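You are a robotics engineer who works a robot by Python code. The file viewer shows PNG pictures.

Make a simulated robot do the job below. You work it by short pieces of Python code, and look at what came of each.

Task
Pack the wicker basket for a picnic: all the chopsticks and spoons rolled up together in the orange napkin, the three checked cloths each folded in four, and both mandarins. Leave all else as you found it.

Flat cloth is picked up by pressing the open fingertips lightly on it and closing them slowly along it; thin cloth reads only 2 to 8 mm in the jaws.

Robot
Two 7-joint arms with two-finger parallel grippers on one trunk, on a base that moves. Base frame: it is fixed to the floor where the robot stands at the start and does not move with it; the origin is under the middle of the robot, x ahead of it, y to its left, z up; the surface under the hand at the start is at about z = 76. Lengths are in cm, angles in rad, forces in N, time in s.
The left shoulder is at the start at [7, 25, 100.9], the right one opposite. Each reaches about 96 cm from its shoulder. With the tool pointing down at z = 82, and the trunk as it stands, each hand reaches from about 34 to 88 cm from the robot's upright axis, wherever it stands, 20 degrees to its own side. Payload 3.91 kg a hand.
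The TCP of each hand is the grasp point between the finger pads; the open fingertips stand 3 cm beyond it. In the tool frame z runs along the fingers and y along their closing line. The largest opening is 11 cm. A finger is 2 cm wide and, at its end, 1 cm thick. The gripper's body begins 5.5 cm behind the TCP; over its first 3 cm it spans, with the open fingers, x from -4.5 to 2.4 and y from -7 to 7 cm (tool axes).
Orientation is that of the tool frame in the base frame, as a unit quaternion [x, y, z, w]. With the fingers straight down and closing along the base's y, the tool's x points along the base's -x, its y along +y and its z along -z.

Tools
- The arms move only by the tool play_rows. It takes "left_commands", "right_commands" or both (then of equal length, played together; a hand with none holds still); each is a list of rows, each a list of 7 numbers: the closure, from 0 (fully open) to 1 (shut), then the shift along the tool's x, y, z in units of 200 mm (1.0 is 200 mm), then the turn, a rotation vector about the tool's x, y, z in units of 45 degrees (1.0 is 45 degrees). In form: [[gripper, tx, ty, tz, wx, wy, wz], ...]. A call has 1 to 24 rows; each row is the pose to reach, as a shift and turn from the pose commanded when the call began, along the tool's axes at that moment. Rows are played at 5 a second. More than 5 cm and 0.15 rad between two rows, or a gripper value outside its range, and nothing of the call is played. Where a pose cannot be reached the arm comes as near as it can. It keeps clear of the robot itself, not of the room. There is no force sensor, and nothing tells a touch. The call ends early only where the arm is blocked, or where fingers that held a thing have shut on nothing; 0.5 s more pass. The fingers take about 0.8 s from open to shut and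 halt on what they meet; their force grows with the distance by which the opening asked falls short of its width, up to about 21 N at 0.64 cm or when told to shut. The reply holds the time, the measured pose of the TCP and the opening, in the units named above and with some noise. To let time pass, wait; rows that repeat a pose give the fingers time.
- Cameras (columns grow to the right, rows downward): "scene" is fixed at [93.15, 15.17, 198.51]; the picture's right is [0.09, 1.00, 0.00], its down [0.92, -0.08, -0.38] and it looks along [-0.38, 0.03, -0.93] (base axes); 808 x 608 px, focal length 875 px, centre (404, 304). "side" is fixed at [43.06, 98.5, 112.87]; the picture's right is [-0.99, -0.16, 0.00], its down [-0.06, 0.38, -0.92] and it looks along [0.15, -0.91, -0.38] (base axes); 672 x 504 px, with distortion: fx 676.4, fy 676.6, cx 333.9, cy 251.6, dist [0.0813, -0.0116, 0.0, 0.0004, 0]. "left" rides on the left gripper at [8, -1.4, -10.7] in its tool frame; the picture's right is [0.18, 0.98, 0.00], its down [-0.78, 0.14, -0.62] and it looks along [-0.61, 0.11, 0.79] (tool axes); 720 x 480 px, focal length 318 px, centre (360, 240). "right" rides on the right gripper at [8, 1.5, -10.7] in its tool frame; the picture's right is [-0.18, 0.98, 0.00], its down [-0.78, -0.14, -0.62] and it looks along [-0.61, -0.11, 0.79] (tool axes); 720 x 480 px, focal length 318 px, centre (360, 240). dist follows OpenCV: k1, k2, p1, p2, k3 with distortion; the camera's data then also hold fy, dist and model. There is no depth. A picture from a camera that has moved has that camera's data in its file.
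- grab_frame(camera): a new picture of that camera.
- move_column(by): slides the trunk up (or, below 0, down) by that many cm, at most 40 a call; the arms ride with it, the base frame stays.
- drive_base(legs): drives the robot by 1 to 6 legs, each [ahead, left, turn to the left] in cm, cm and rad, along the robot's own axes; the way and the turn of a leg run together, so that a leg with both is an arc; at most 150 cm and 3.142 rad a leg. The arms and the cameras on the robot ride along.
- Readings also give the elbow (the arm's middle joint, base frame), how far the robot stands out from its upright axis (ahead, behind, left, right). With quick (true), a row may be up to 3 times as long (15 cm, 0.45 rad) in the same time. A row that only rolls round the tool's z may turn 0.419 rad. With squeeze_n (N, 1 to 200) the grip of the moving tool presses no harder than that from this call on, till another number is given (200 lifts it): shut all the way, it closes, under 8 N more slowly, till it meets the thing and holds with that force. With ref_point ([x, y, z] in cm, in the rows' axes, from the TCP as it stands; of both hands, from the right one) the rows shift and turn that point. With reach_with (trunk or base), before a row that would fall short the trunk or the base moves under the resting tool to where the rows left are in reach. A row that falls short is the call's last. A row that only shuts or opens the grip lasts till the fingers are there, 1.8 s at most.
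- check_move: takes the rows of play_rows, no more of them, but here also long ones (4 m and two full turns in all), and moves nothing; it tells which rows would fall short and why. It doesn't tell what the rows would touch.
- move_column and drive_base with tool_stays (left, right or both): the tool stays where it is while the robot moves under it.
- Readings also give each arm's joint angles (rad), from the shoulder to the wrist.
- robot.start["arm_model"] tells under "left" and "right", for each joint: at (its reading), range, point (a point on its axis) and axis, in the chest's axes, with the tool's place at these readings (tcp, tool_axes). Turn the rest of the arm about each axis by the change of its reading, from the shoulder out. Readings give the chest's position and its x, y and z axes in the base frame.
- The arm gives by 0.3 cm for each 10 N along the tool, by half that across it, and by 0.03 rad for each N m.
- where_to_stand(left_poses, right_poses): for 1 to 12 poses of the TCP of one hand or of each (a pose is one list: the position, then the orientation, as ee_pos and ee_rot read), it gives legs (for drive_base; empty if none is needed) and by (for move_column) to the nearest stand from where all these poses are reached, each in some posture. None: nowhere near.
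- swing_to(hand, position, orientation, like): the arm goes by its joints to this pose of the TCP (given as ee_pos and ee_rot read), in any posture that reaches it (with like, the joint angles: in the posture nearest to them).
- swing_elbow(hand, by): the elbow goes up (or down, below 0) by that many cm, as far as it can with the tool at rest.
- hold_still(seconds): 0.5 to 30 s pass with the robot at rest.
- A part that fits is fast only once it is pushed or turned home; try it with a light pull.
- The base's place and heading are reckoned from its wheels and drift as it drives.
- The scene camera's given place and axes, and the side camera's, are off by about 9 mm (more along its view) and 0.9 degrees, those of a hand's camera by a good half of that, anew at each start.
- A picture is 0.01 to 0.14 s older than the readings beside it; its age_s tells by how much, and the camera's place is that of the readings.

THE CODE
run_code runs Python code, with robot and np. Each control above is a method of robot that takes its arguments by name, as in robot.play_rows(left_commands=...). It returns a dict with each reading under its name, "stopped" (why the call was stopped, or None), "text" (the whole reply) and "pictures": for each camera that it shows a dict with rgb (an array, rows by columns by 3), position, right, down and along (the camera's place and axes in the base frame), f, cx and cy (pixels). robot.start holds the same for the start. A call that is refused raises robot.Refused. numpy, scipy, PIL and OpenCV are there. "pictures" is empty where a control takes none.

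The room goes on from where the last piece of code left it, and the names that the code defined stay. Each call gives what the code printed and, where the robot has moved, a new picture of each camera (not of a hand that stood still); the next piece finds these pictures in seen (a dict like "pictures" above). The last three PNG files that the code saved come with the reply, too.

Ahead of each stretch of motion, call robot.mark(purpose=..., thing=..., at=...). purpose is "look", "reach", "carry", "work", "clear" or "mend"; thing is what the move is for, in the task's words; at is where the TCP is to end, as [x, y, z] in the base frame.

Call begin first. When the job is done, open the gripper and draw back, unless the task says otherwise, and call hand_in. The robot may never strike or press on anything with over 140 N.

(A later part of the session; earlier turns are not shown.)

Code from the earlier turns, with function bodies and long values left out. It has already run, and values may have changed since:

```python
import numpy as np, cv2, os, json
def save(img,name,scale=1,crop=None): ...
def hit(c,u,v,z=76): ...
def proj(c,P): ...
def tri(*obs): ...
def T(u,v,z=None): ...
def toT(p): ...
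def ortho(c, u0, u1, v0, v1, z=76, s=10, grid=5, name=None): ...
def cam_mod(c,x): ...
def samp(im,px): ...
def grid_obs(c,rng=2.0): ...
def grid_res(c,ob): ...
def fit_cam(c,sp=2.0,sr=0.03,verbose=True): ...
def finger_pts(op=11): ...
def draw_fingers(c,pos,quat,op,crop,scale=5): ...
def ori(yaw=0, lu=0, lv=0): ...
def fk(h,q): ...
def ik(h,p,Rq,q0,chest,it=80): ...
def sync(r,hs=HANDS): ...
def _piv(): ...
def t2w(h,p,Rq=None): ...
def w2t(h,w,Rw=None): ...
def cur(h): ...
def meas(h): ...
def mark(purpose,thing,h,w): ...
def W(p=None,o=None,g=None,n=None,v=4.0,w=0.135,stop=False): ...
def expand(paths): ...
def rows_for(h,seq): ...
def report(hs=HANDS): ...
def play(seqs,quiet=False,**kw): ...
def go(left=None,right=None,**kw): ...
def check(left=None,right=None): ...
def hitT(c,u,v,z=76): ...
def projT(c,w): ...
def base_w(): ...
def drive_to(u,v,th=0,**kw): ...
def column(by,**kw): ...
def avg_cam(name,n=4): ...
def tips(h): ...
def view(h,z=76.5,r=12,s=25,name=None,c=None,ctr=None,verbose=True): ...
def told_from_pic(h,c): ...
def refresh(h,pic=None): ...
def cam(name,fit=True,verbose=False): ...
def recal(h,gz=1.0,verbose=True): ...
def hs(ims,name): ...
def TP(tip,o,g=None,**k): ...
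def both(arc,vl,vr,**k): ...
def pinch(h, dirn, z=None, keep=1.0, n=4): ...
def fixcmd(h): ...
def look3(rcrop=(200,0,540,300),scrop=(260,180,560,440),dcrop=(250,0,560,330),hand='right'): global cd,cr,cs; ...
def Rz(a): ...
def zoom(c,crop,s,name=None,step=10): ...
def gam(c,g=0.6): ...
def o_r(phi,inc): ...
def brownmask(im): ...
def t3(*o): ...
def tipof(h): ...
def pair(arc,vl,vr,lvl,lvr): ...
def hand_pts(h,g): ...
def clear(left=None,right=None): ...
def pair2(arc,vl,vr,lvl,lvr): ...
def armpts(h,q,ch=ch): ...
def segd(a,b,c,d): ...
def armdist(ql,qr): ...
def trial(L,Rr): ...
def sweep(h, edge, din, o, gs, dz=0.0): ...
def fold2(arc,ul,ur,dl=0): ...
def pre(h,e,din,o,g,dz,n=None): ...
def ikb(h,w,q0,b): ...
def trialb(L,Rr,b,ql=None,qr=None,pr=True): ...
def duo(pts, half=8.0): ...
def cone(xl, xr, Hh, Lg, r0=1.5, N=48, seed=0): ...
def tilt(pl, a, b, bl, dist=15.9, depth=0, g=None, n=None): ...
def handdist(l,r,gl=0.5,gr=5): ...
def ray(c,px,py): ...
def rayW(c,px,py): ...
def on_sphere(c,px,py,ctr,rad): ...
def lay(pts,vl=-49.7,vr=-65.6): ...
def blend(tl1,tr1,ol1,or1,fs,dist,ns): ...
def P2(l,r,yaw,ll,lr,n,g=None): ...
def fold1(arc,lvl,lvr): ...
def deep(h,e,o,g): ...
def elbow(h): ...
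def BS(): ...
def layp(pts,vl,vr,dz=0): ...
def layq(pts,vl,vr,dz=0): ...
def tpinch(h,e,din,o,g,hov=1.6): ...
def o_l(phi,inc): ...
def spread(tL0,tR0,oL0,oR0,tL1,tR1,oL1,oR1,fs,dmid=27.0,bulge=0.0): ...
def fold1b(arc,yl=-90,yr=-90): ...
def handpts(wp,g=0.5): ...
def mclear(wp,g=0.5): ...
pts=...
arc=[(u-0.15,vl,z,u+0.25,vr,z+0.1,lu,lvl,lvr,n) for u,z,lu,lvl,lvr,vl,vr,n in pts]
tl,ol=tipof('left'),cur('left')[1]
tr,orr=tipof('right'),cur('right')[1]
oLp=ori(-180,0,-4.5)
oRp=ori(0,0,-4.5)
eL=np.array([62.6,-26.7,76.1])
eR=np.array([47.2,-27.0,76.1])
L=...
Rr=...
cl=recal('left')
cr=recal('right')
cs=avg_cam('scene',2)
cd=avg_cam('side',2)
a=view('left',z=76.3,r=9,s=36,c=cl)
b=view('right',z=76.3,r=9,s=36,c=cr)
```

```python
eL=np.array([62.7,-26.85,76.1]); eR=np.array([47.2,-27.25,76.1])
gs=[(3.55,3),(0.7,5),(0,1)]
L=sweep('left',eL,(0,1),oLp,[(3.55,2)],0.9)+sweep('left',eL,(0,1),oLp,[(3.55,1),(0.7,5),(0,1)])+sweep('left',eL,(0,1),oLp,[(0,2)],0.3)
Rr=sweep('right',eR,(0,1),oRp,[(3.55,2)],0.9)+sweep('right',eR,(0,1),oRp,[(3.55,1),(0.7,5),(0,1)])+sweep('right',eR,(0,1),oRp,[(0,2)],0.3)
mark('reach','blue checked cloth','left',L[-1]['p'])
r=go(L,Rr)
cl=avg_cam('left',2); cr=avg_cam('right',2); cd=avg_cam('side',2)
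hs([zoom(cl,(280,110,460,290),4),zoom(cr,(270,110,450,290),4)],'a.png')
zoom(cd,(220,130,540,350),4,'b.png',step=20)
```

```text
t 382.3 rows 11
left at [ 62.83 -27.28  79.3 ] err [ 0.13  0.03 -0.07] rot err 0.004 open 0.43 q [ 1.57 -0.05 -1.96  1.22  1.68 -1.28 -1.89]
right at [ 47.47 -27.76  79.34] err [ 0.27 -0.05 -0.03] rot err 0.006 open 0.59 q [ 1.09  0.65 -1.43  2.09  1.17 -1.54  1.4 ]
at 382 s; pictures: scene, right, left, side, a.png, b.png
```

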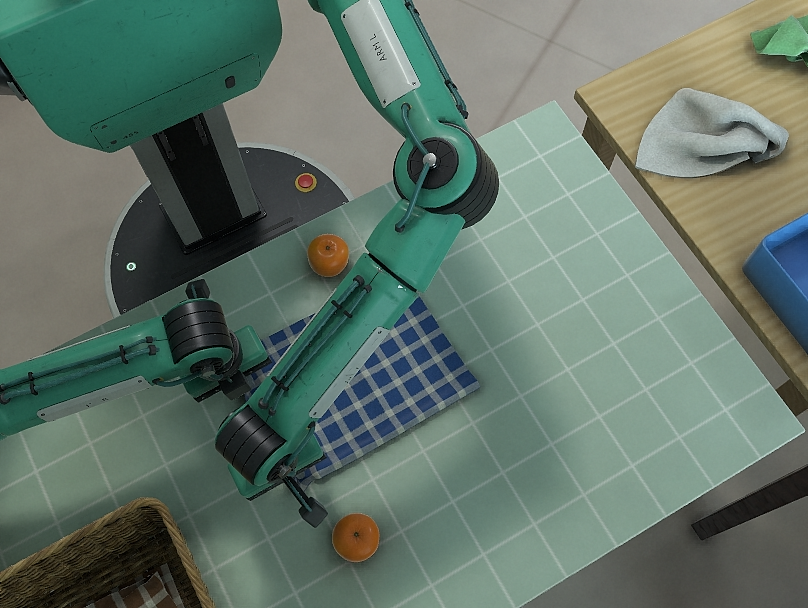

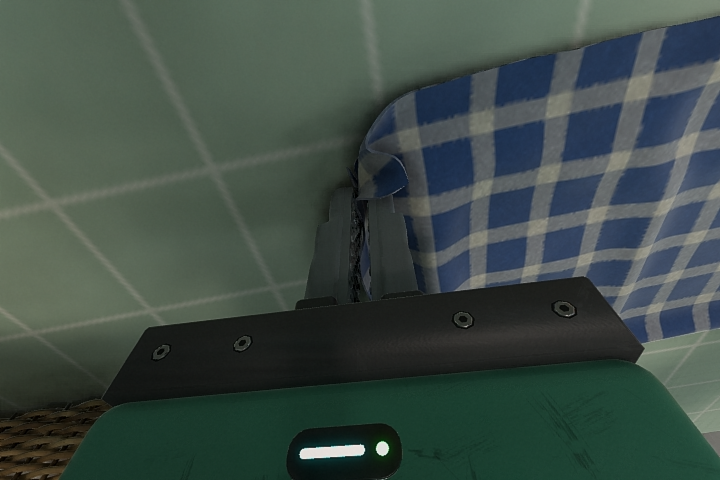

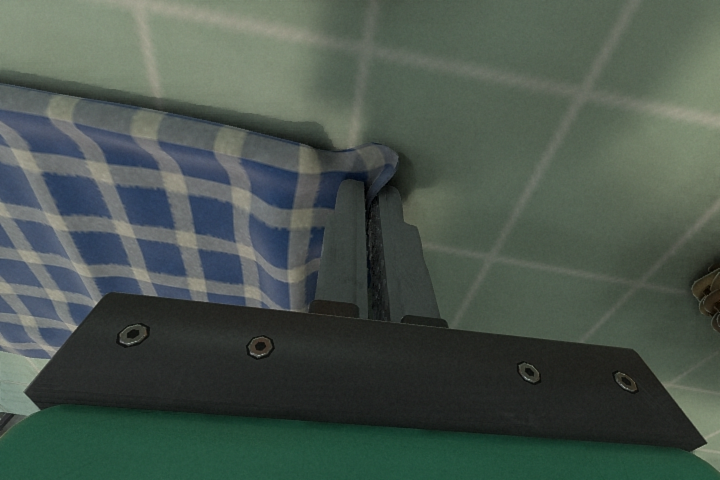

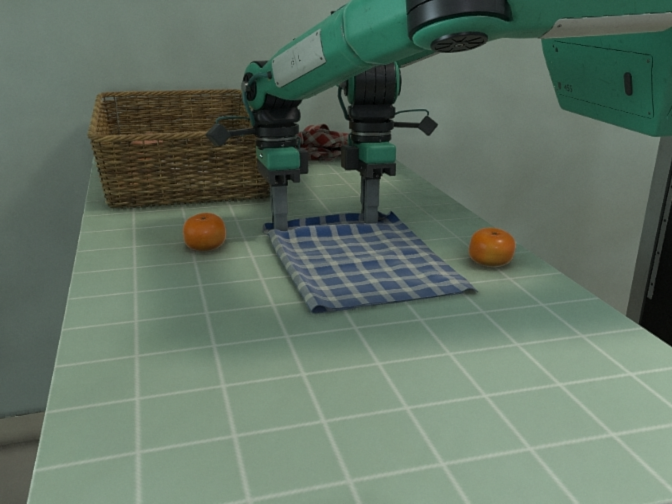

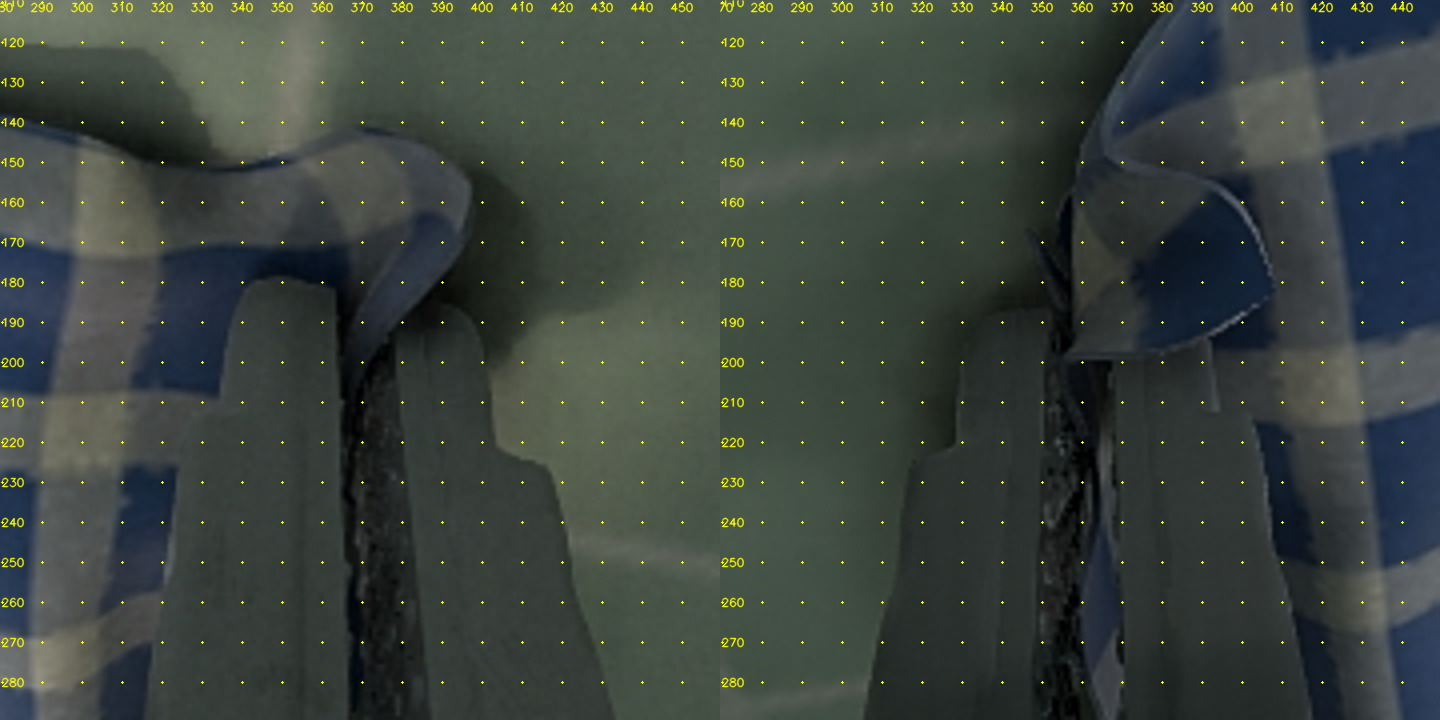

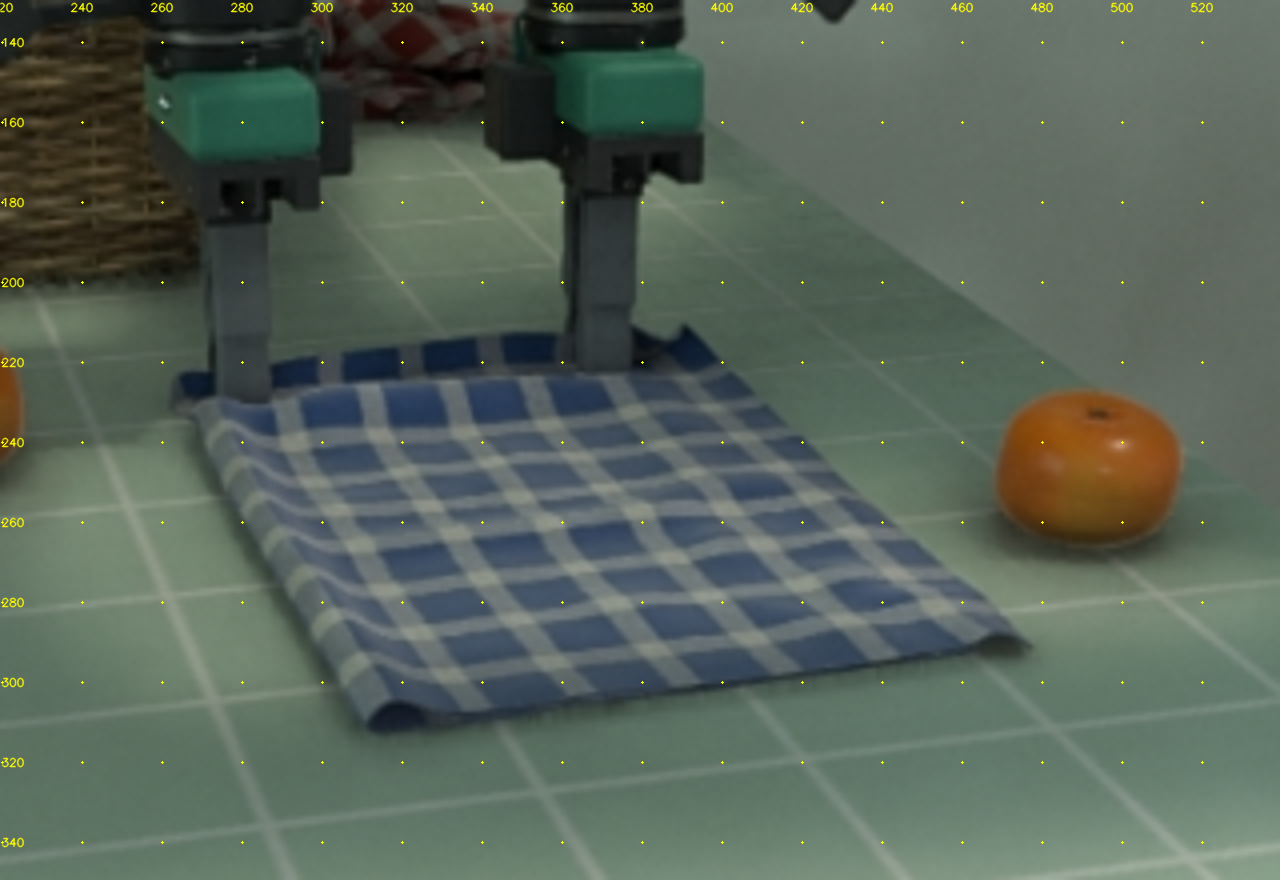

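```python
cs=avg_cam('scene',2)
ortho(cs,36,76,-38,10,z=76.3,s=22,grid=2,name='c.png')
print(hitT(cd,477.5,291.5,76.3),hitT(cd,313,312,76.1),hitT(cd,400,300,76.2))
arc=[(-27.0,78,-3,-3,0,2),(-24.9,81,1,2,.1,1),(-21.2,85,8,10,.4,2),(-16.6,88.6,16,19,.7,2),(-11.4,87.7,23,27,1,2),(-6.4,83.8,27,31,1,2),(-3.3,80.4,28,32,1,2),(-1.9,78.4,28,32,1,2)]
L,Rr=fold2(arc,62.4,46.9,0.5)
trialb(L,Rr,BS()); clear(L,Rr); print([round(float(handdist(l,r_,.5,.5)),1) for l,r_ in zip(L,Rr)]); print([mclear(l,1) for l in Rr])
check(L,Rr)
```

```text
[42.52  1.74 76.3 ] [64.34  1.71 76.1 ] [53.01  1.43 76.2 ]
   [ 62. -27.  81.] eL 0.0 eR 0.0 d 14.7 q2,q4 L [0.02 1.26] R [0.64 2.1 ] elb [ 49.   6. 106.] [ 42. -65. 104.]
   [ 62. -24.  84.] eL 0.0 eR 0.0 d 15.1 q2,q4 L [0.13 1.37] R [0.54 2.09] elb [ 49.  11. 107.] [ 45. -61. 109.]
   [ 63. -20.  88.] eL 0.0 eR 0.0 d 16.0 q2,q4 L [0.29 1.5 ] R [0.35 2.03] elb [ 48.  17. 108.] [ 48. -54. 115.]
   [ 63. -15.  91.] eL 0.0 eR 0.0 d 16.5 q2,q4 L [0.46 1.6 ] R [0.13 1.9 ] elb [ 46.  24. 108.] [ 49. -46. 121.]
   [ 63. -10.  90.] eL 0.0 eR 0.0 d 16.3 q2,q4 L [0.61 1.65] R [-0.08  1.71] elb [ 42.  29. 104.] [ 49. -37. 121.]
   [63. -4. 86.] eL 0.0 eR 0.0 d 14.8 q2,q4 L [0.71 1.65] R [-0.23  1.51] elb [ 39.  32. 100.] [ 48. -31. 116.]
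   [63. -1. 83.] eL 0.0 eR 0.0 d 13.8 q2,q4 L [0.75 1.62] R [-0.31  1.36] elb [36. 34. 98.] [ 47. -28. 111.]
   [63.  0. 81.] eL 0.0 eR 0.0 d 13.3 q2,q4 L [0.76 1.6 ] R [-0.35  1.29] elb [36. 34. 97.] [ 47. -27. 109.]
left tips over table 1.1 body 5.8 mandarin 8.0 basket 9.3
right tips over table 1.1 body 6.5 mandarin 7.9 basket 12.9
[4.1, 4.5, 5.5, 6.4, 7.2, 7.1, 7.1, 7.1]
[[15.4, 21.5], [15.1, 22.7], [14.7, 24.4], [13.7, 26.2], [11.2, 27.4], [8.7, 28.5], [7.9, 29.7], [7.9, 29.7]]
15 rows: every row is in reach
at 382 s; pictures: scene, side, c.png
```

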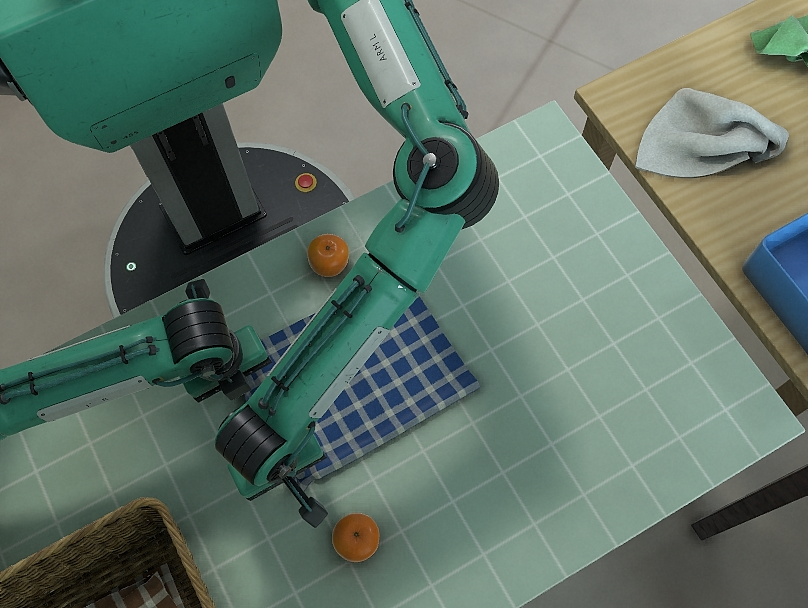

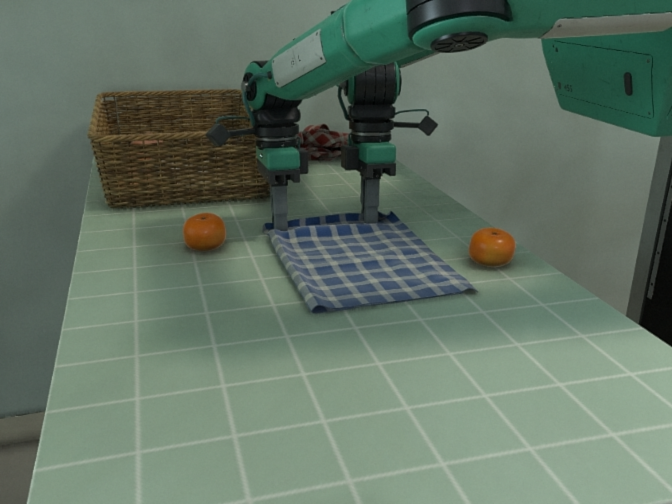

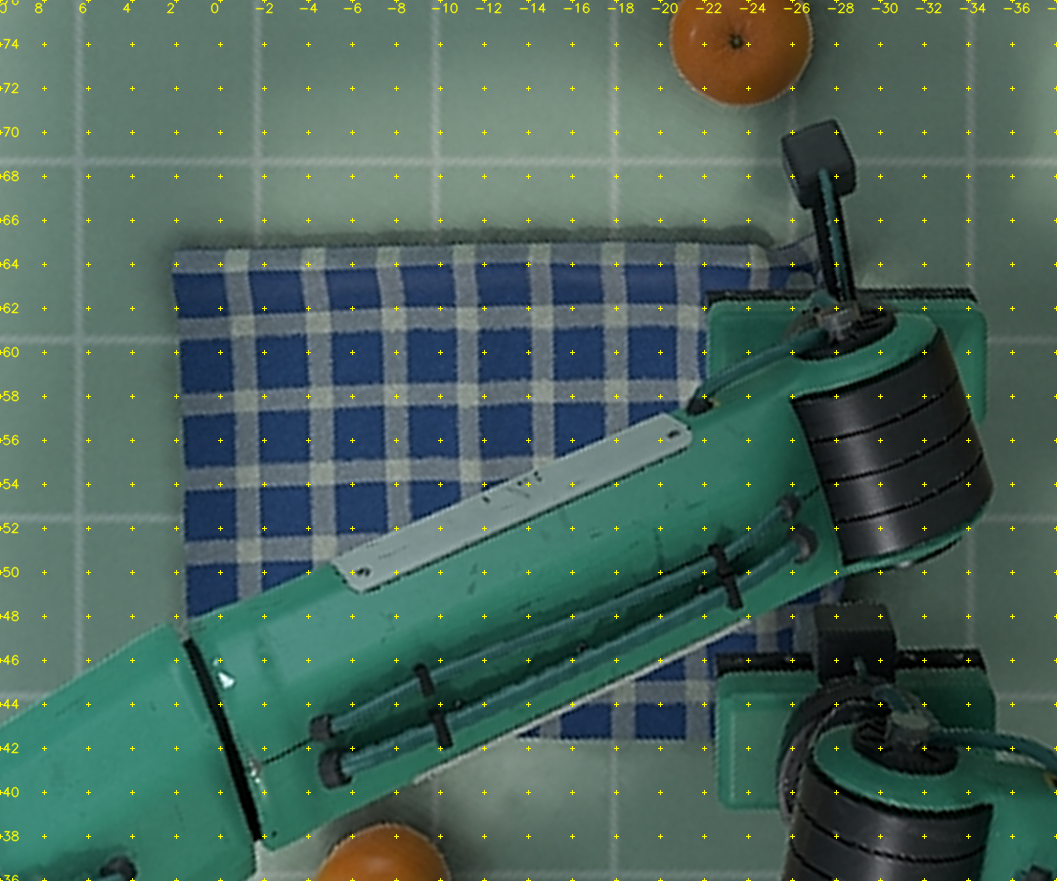

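```python
arc=[(-27.0,78,-3,-3,0,2),(-24.9,81,1,2,.1,1),(-21.2,85,8,10,.4,2),(-16.6,88.6,16,19,.7,2),(-11.3,87.7,23,27,1,2),(-6.3,83.8,27,31,1,2),(-3.2,80.4,28,32,1,2),(-1.8,78.4,28,32,1,2)]
L,Rr=fold2(arc,62.3,46.95,0.5)
mark('work','blue checked cloth','left',L[-1]['p'])
r=go(L,Rr)
cl=recal('left'); cr=recal('right')
print(tipof('left'),tipof('right'),elbow('right'))
cs=avg_cam('scene',2); cd=avg_cam('side',2)
a=view('left',z=76.3,r=9,s=36,c=cl); b=view('right',z=76.3,r=9,s=36,c=cr); hs([a,b],'a.png')
zoom(cd,(220,130,540,350),4,'b.png',step=20)
ortho(cs,36,76,-28,10,z=76.5,s=22,grid=2,name='c.png')
```

```text
t 386.7 rows 15
left at [62.7   0.31 80.88] err [ 0.18  0.02 -0.05] rot err 0.006 open 0.2 q [ 1.39  0.81 -1.71  1.61  1.95 -1.   -2.52]
right at [46.95 -0.4  80.88] err [ 0.19 -0.   -0.16] rot err 0.006 open 0.26 q [ 1.5  -0.35 -1.91  1.29  1.57 -1.74  1.68]
n 150 med 0.05 dpos(T) [ 0.18  0.16 -0.09] drot deg [ 0.58  0.54 -0.51]
left tcp by grid [62.62  0.55 80.87] minus believed [ 0.06  0.3  -0.08]
n 199 med 0.05 dpos(T) [-0.14  0.68  0.  ] drot deg [ 0.14  0.01 -0.13]
right tcp by grid [46.73  0.26 80.87] minus believed [-0.15  0.68 -0.01]
[62.36 -1.   78.32] [46.8  -1.12 78.39] [ 46.1  -26.15 109.46]
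at 387 s; pictures: scene, right, left, side, a.png, b.png, c.png
```

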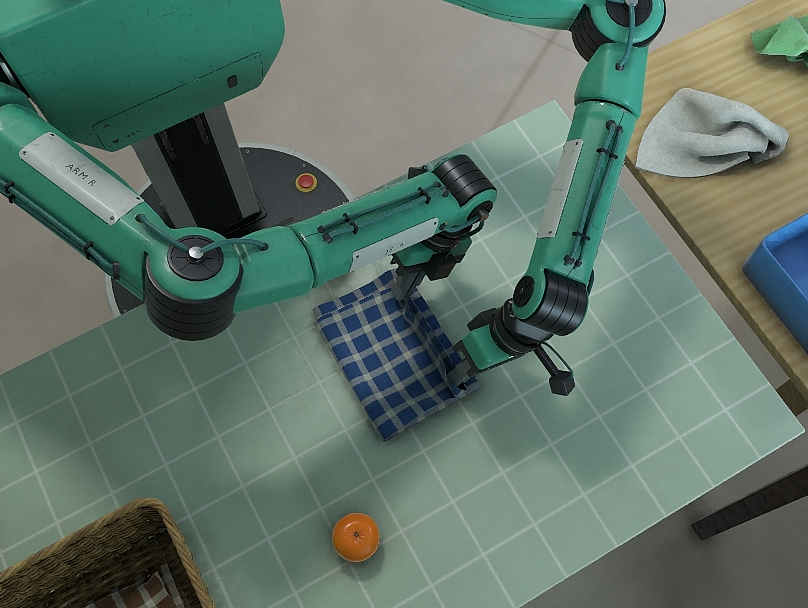

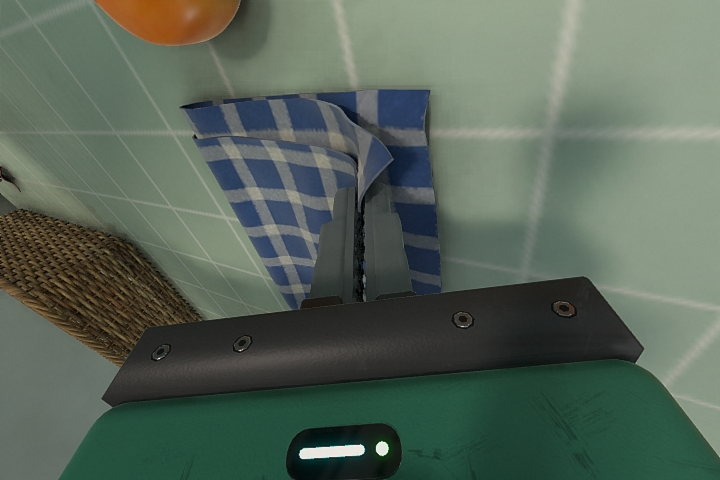

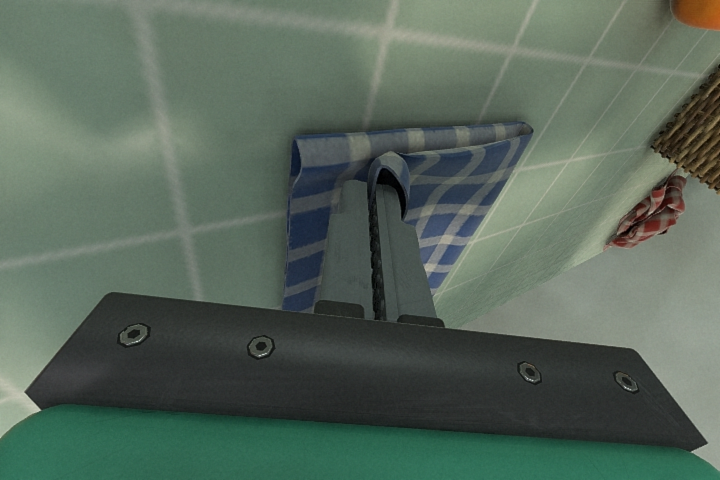

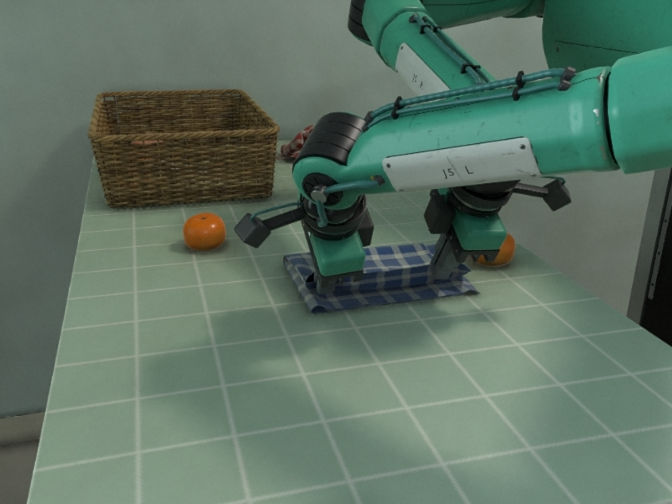

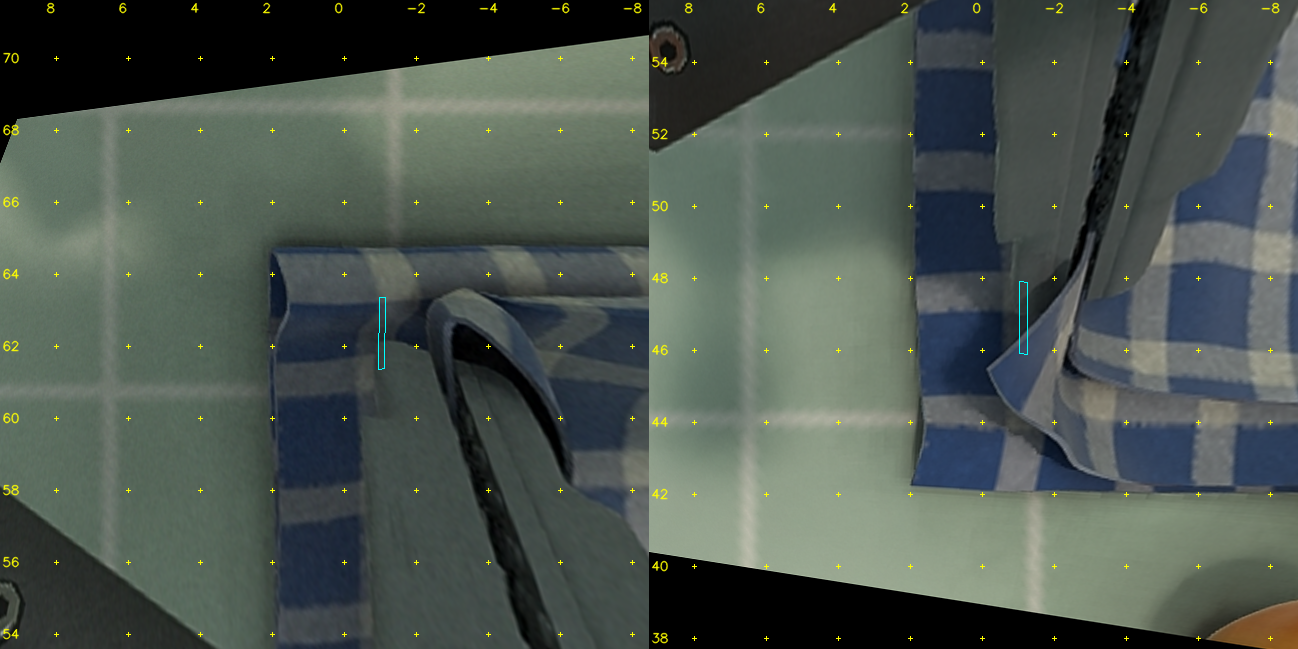

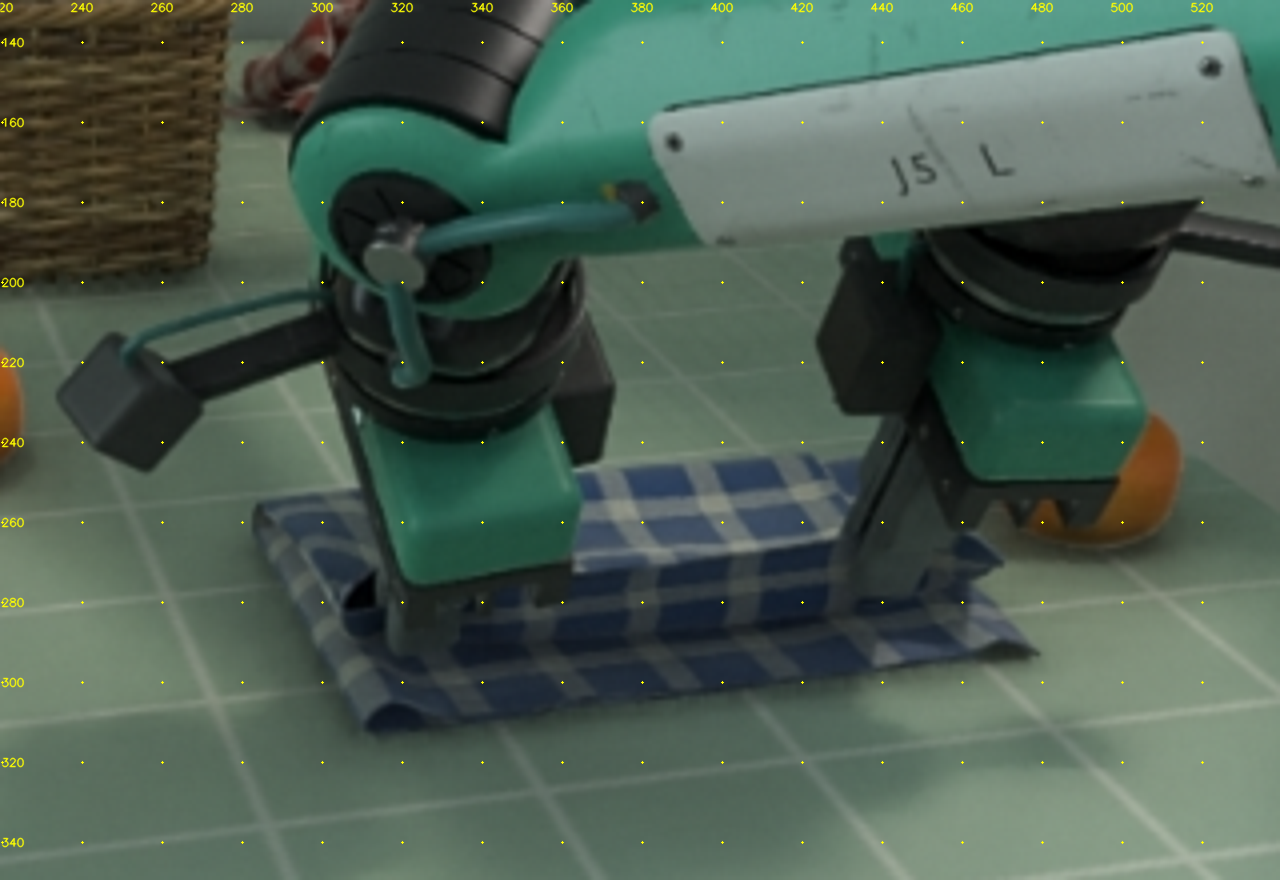

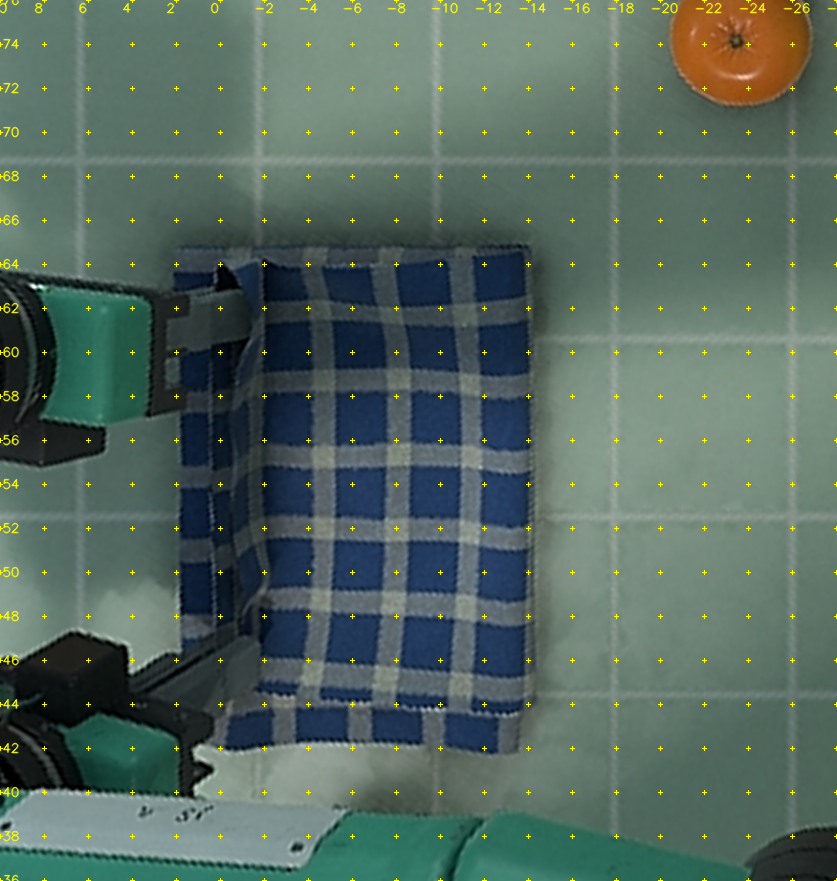

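```python
def two(rows,ul,ur,dl=0):
    L=[];Rr=[]
    for v,z,lvr,lvl,f,g,n in rows:
        L.append(TP([ul,v+dl,z],ori(-180,5*f,lvl),g,n=n)); Rr.append(TP([ur,v,z],ori(0,-4*f,lvr),g,n=n))
    return L,Rr
L,Rr=two([(-1.0,78.35,26,30,1,1.8,2),(0.8,78.1,18,21,1,1.8,2),(2.9,77.9,10,12,.8,1.8,2),(3.4,80.2,6,7,.6,2.4,2),(-2,83,1,1,.3,4,2)],62.3,46.8,0.1)
oD_L=ori(-180,0,-5); oD_R=ori(0,0,-5)
eL=np.array([62.2,-9.7,76.48]); eR=np.array([46.5,-9.7,76.48])
L+=sweep('left',eL,(0,1),oD_L,[(5.3,4)],4.0); Rr+=sweep('right',eR,(0,1),oD_R,[(5.3,4)],4.0)
trialb(L,Rr,BS()); clear(L,Rr); print([round(float(handdist(l,r_,3,3)),1) for l,r_ in zip(L,Rr)])
check(L,Rr)
```

```text
[63.  1. 81.] eL 0.0 eR 0.0 d 13.4 q2,q4 L [0.77 1.61] R [-0.34  1.31] elb [36. 35. 99.] [ 47. -27. 109.]
   [63.  2. 81.] eL 0.0 eR 0.0 d 13.9 q2,q4 L [0.77 1.61] R [-0.29  1.36] elb [ 38.  34. 101.] [ 47. -28. 108.]
   [63.  4. 81.] eL 0.0 eR 0.0 d 13.9 q2,q4 L [0.76 1.63] R [-0.26  1.39] elb [ 39.  34. 104.] [ 47. -30. 106.]
   [62.  4. 83.] eL 0.0 eR 0.0 d 13.7 q2,q4 L [0.76 1.67] R [-0.23  1.44] elb [ 40.  34. 106.] [ 48. -31. 108.]
   [62. -2. 86.] eL 0.0 eR 0.0 d 14.1 q2,q4 L [0.62 1.67] R [-0.04  1.66] elb [ 43.  30. 110.] [ 50. -38. 110.]
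   [ 62. -13.  83.] eL 0.0 eR 0.0 d 14.5 q2,q4 L [0.33 1.54] R [0.28 1.93] elb [ 48.  19. 109.] [ 48. -51. 106.]
left tips over table 1.3 body 5.9 mandarin 10.5 basket 23.4
right tips over table 1.4 body 6.7 mandarin 7.3 basket 25.5
[7.0, 7.2, 6.6, 6.0, 5.0, 4.3]
14 rows: every row is in reach
at 387 s; pictures: scene, side
```

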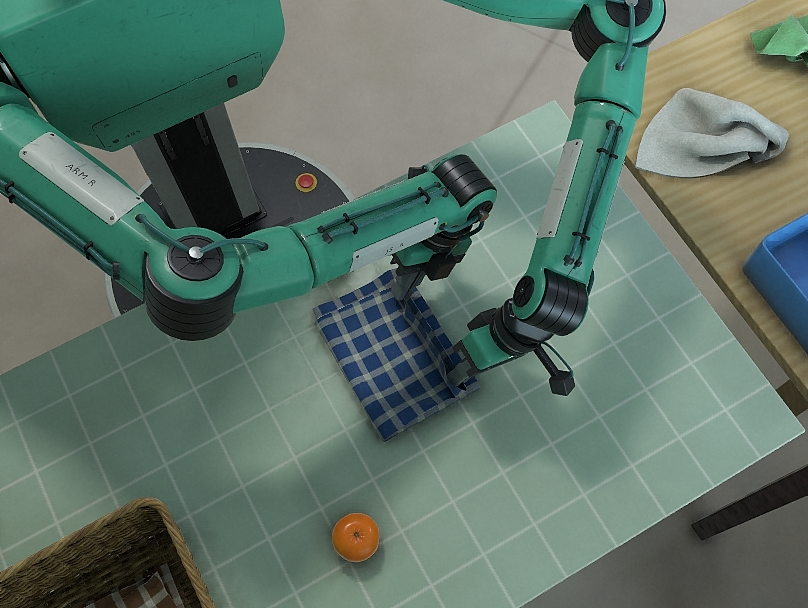

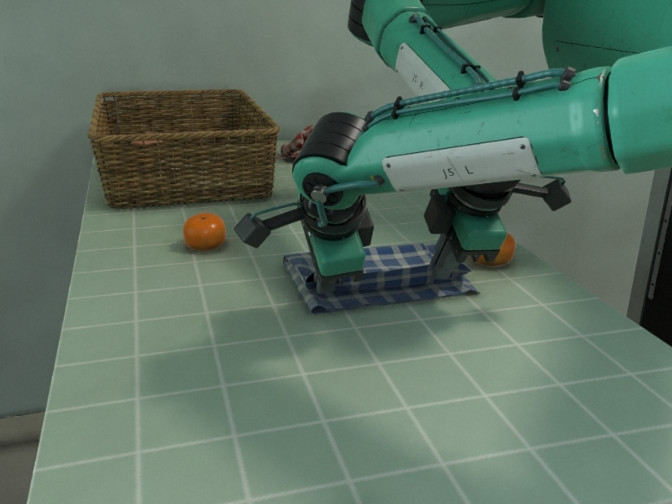

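```python
mark('work','blue checked cloth','left',L[4]['p'])
r=go(L[:5],Rr[:5])
cl=cam('left'); cr=cam('right')
cs=avg_cam('scene',2); cd=avg_cam('side',2)
a=view('left',z=76.8,r=11,s=30,c=cl,ctr=(58,-5)); b=view('right',z=76.8,r=11,s=30,c=cr,ctr=(49,-5)); hs([a,b],'a.png')
zoom(cd,(220,130,540,350),4,'b.png',step=20)
ortho(cs,36,76,-28,10,z=76.5,s=22,grid=2,name='c.png')
```

```text
t 389.6 rows 10
left at [62.55 -1.71 85.98] err [ 0.17  0.14 -0.02] rot err 0.004 open 3.99 q [ 1.68  0.61 -1.89  1.69  1.66 -1.3  -2.09]
right at [46.8  -1.93 85.85] err [ 0.06  0.02 -0.15] rot err 0.004 open 3.96 q [ 1.53 -0.04 -1.72  1.67  1.5  -1.44  1.72]
at 390 s; pictures: scene, right, left, side, a.png, b.png, c.png
```

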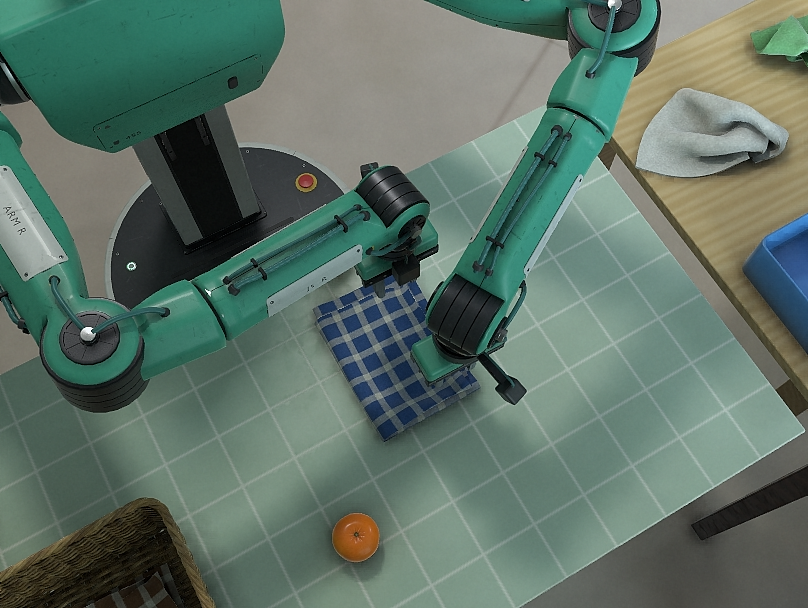

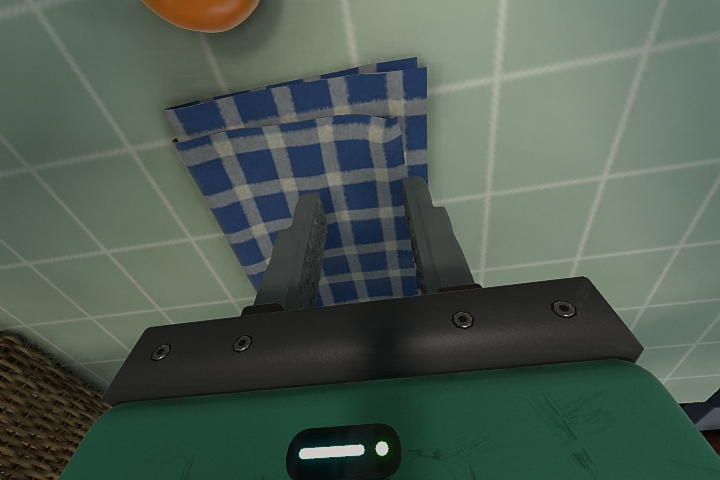

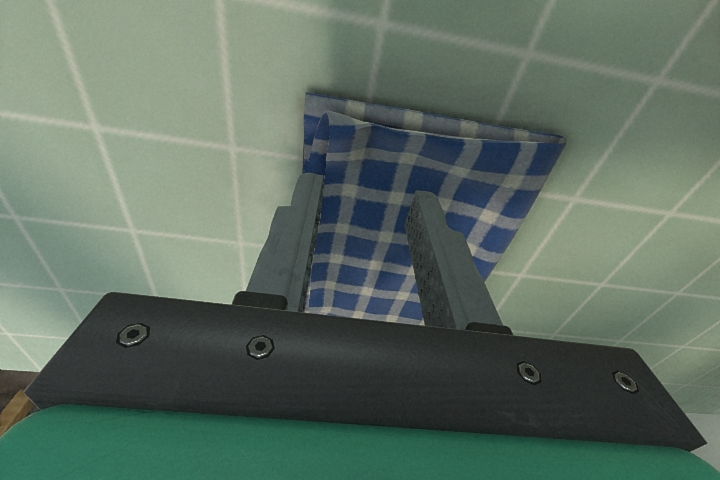

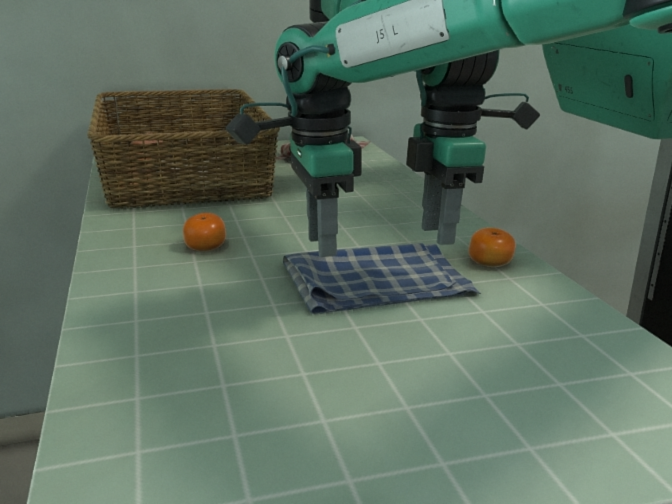

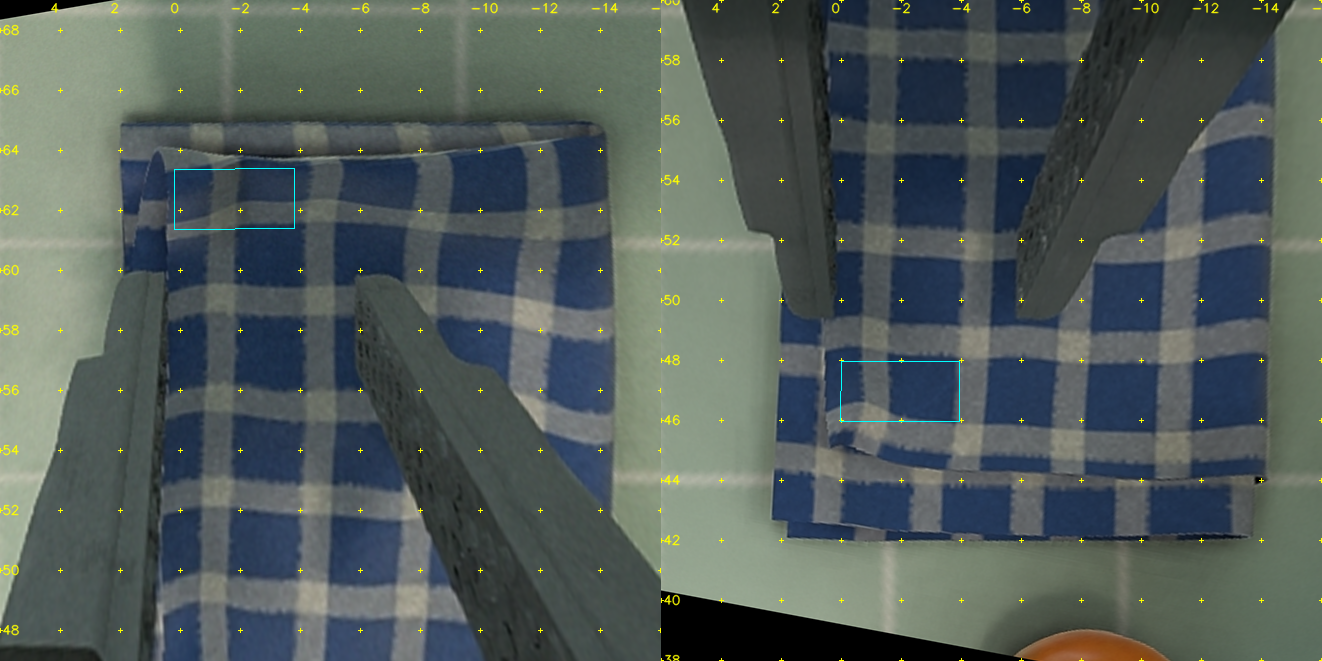

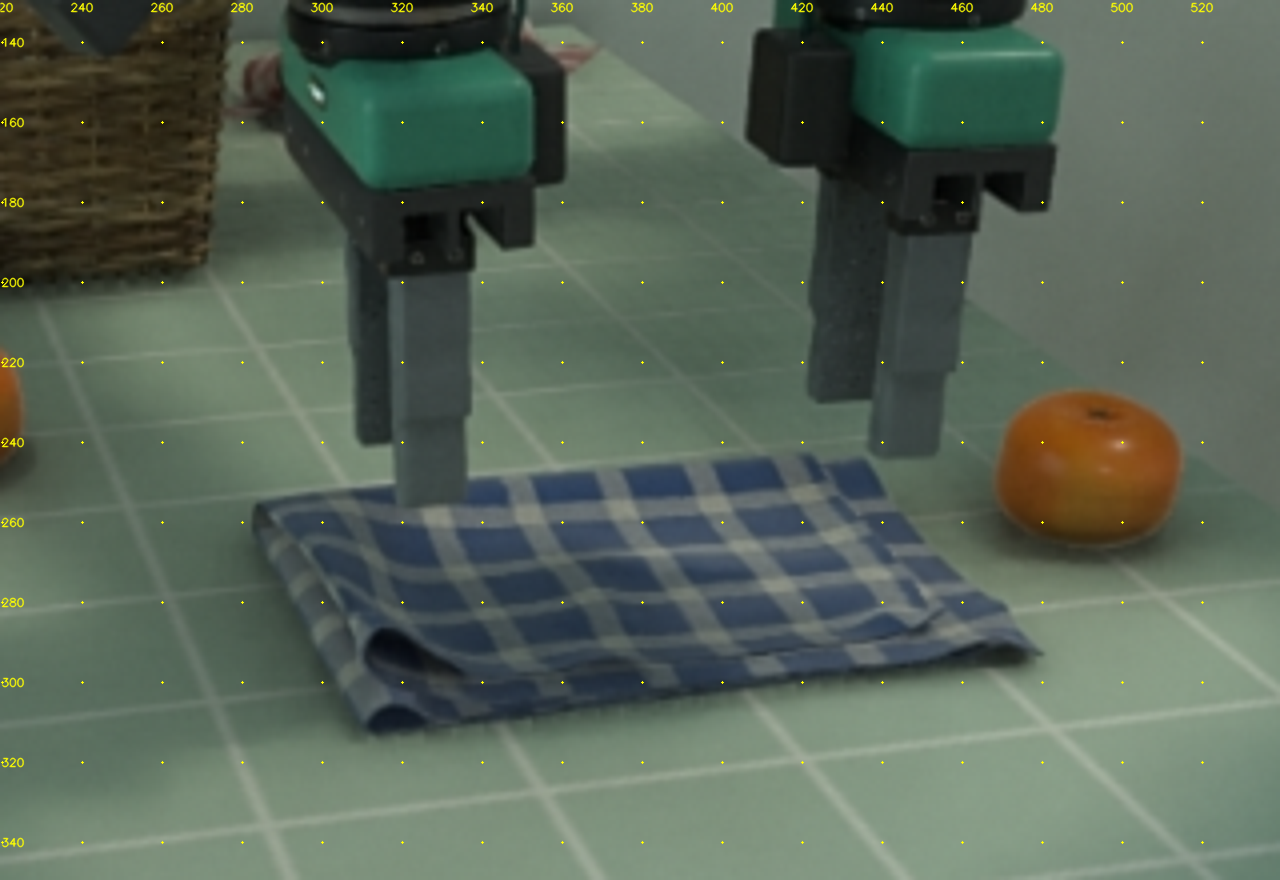

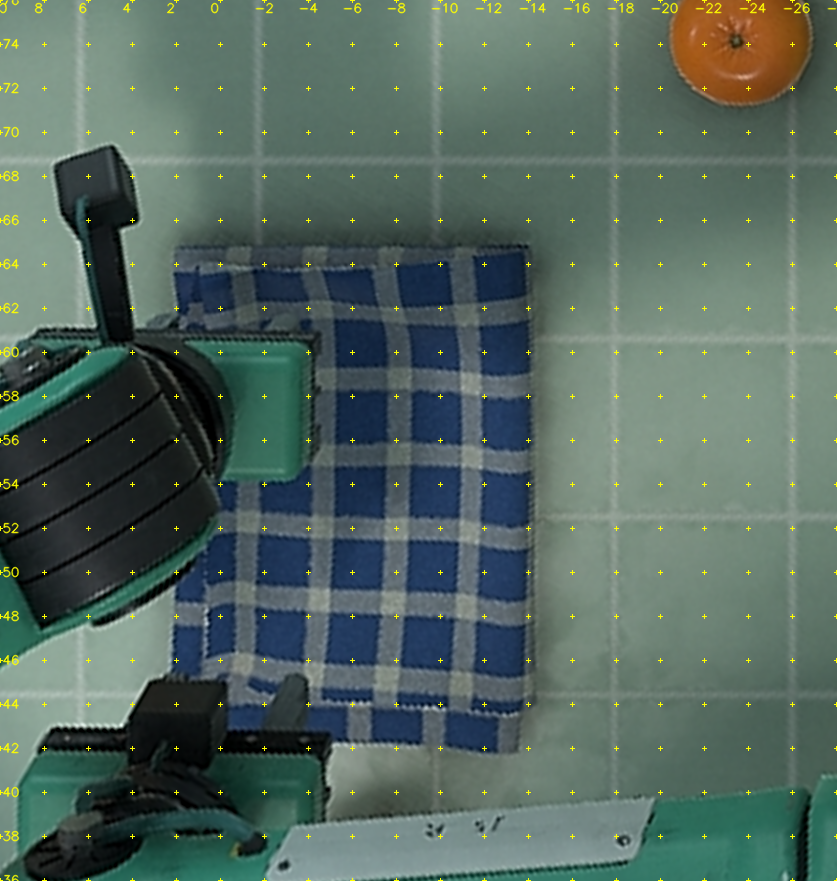

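```python
eL=np.array([62.2,-9.8,76.48]); eR=np.array([46.6,-9.8,76.48])
L=sweep('left',eL,(0,1),oD_L,[(5.3,4)],3.3); Rr=sweep('right',eR,(0,1),oD_R,[(5.3,4)],3.3)
mark('reach','blue checked cloth','left',L[-1]['p'])
r=go(L,Rr)
cl=recal('left'); cr=recal('right')
a=view('left',z=76.8,r=9,s=36,c=cl); b=view('right',z=76.8,r=9,s=36,c=cr); hs([a,b],'a.png')
```

```text
t 391.0 rows 4
left at [ 62.35 -12.6   82.44] err [ 0.15  0.11 -0.1 ] rot err 0.004 open 5.31 q [ 1.62  0.31 -1.92  1.55  1.59 -1.32 -1.9 ]
right at [ 46.69 -12.7   82.36] err [ 0.09 -0.   -0.18] rot err 0.005 open 5.28 q [ 1.49  0.27 -1.78  1.93  1.4  -1.29  1.68]
n 80 med 0.07 dpos(T) [ 0.04 -0.22  0.04] drot deg [ 0.64  0.31 -0.27]
left tcp by grid [ 62.19 -12.82  82.53] minus believed [-0.02 -0.07  0.07]
n 103 med 0.05 dpos(T) [ 0.13 -0.32  0.05] drot deg [ 0.1  -0.15  0.05]
right tcp by grid [ 46.86 -12.94  82.45] minus believed [ 0.16 -0.29  0.07]
at 391 s; pictures: scene, right, left, side, a.png
```

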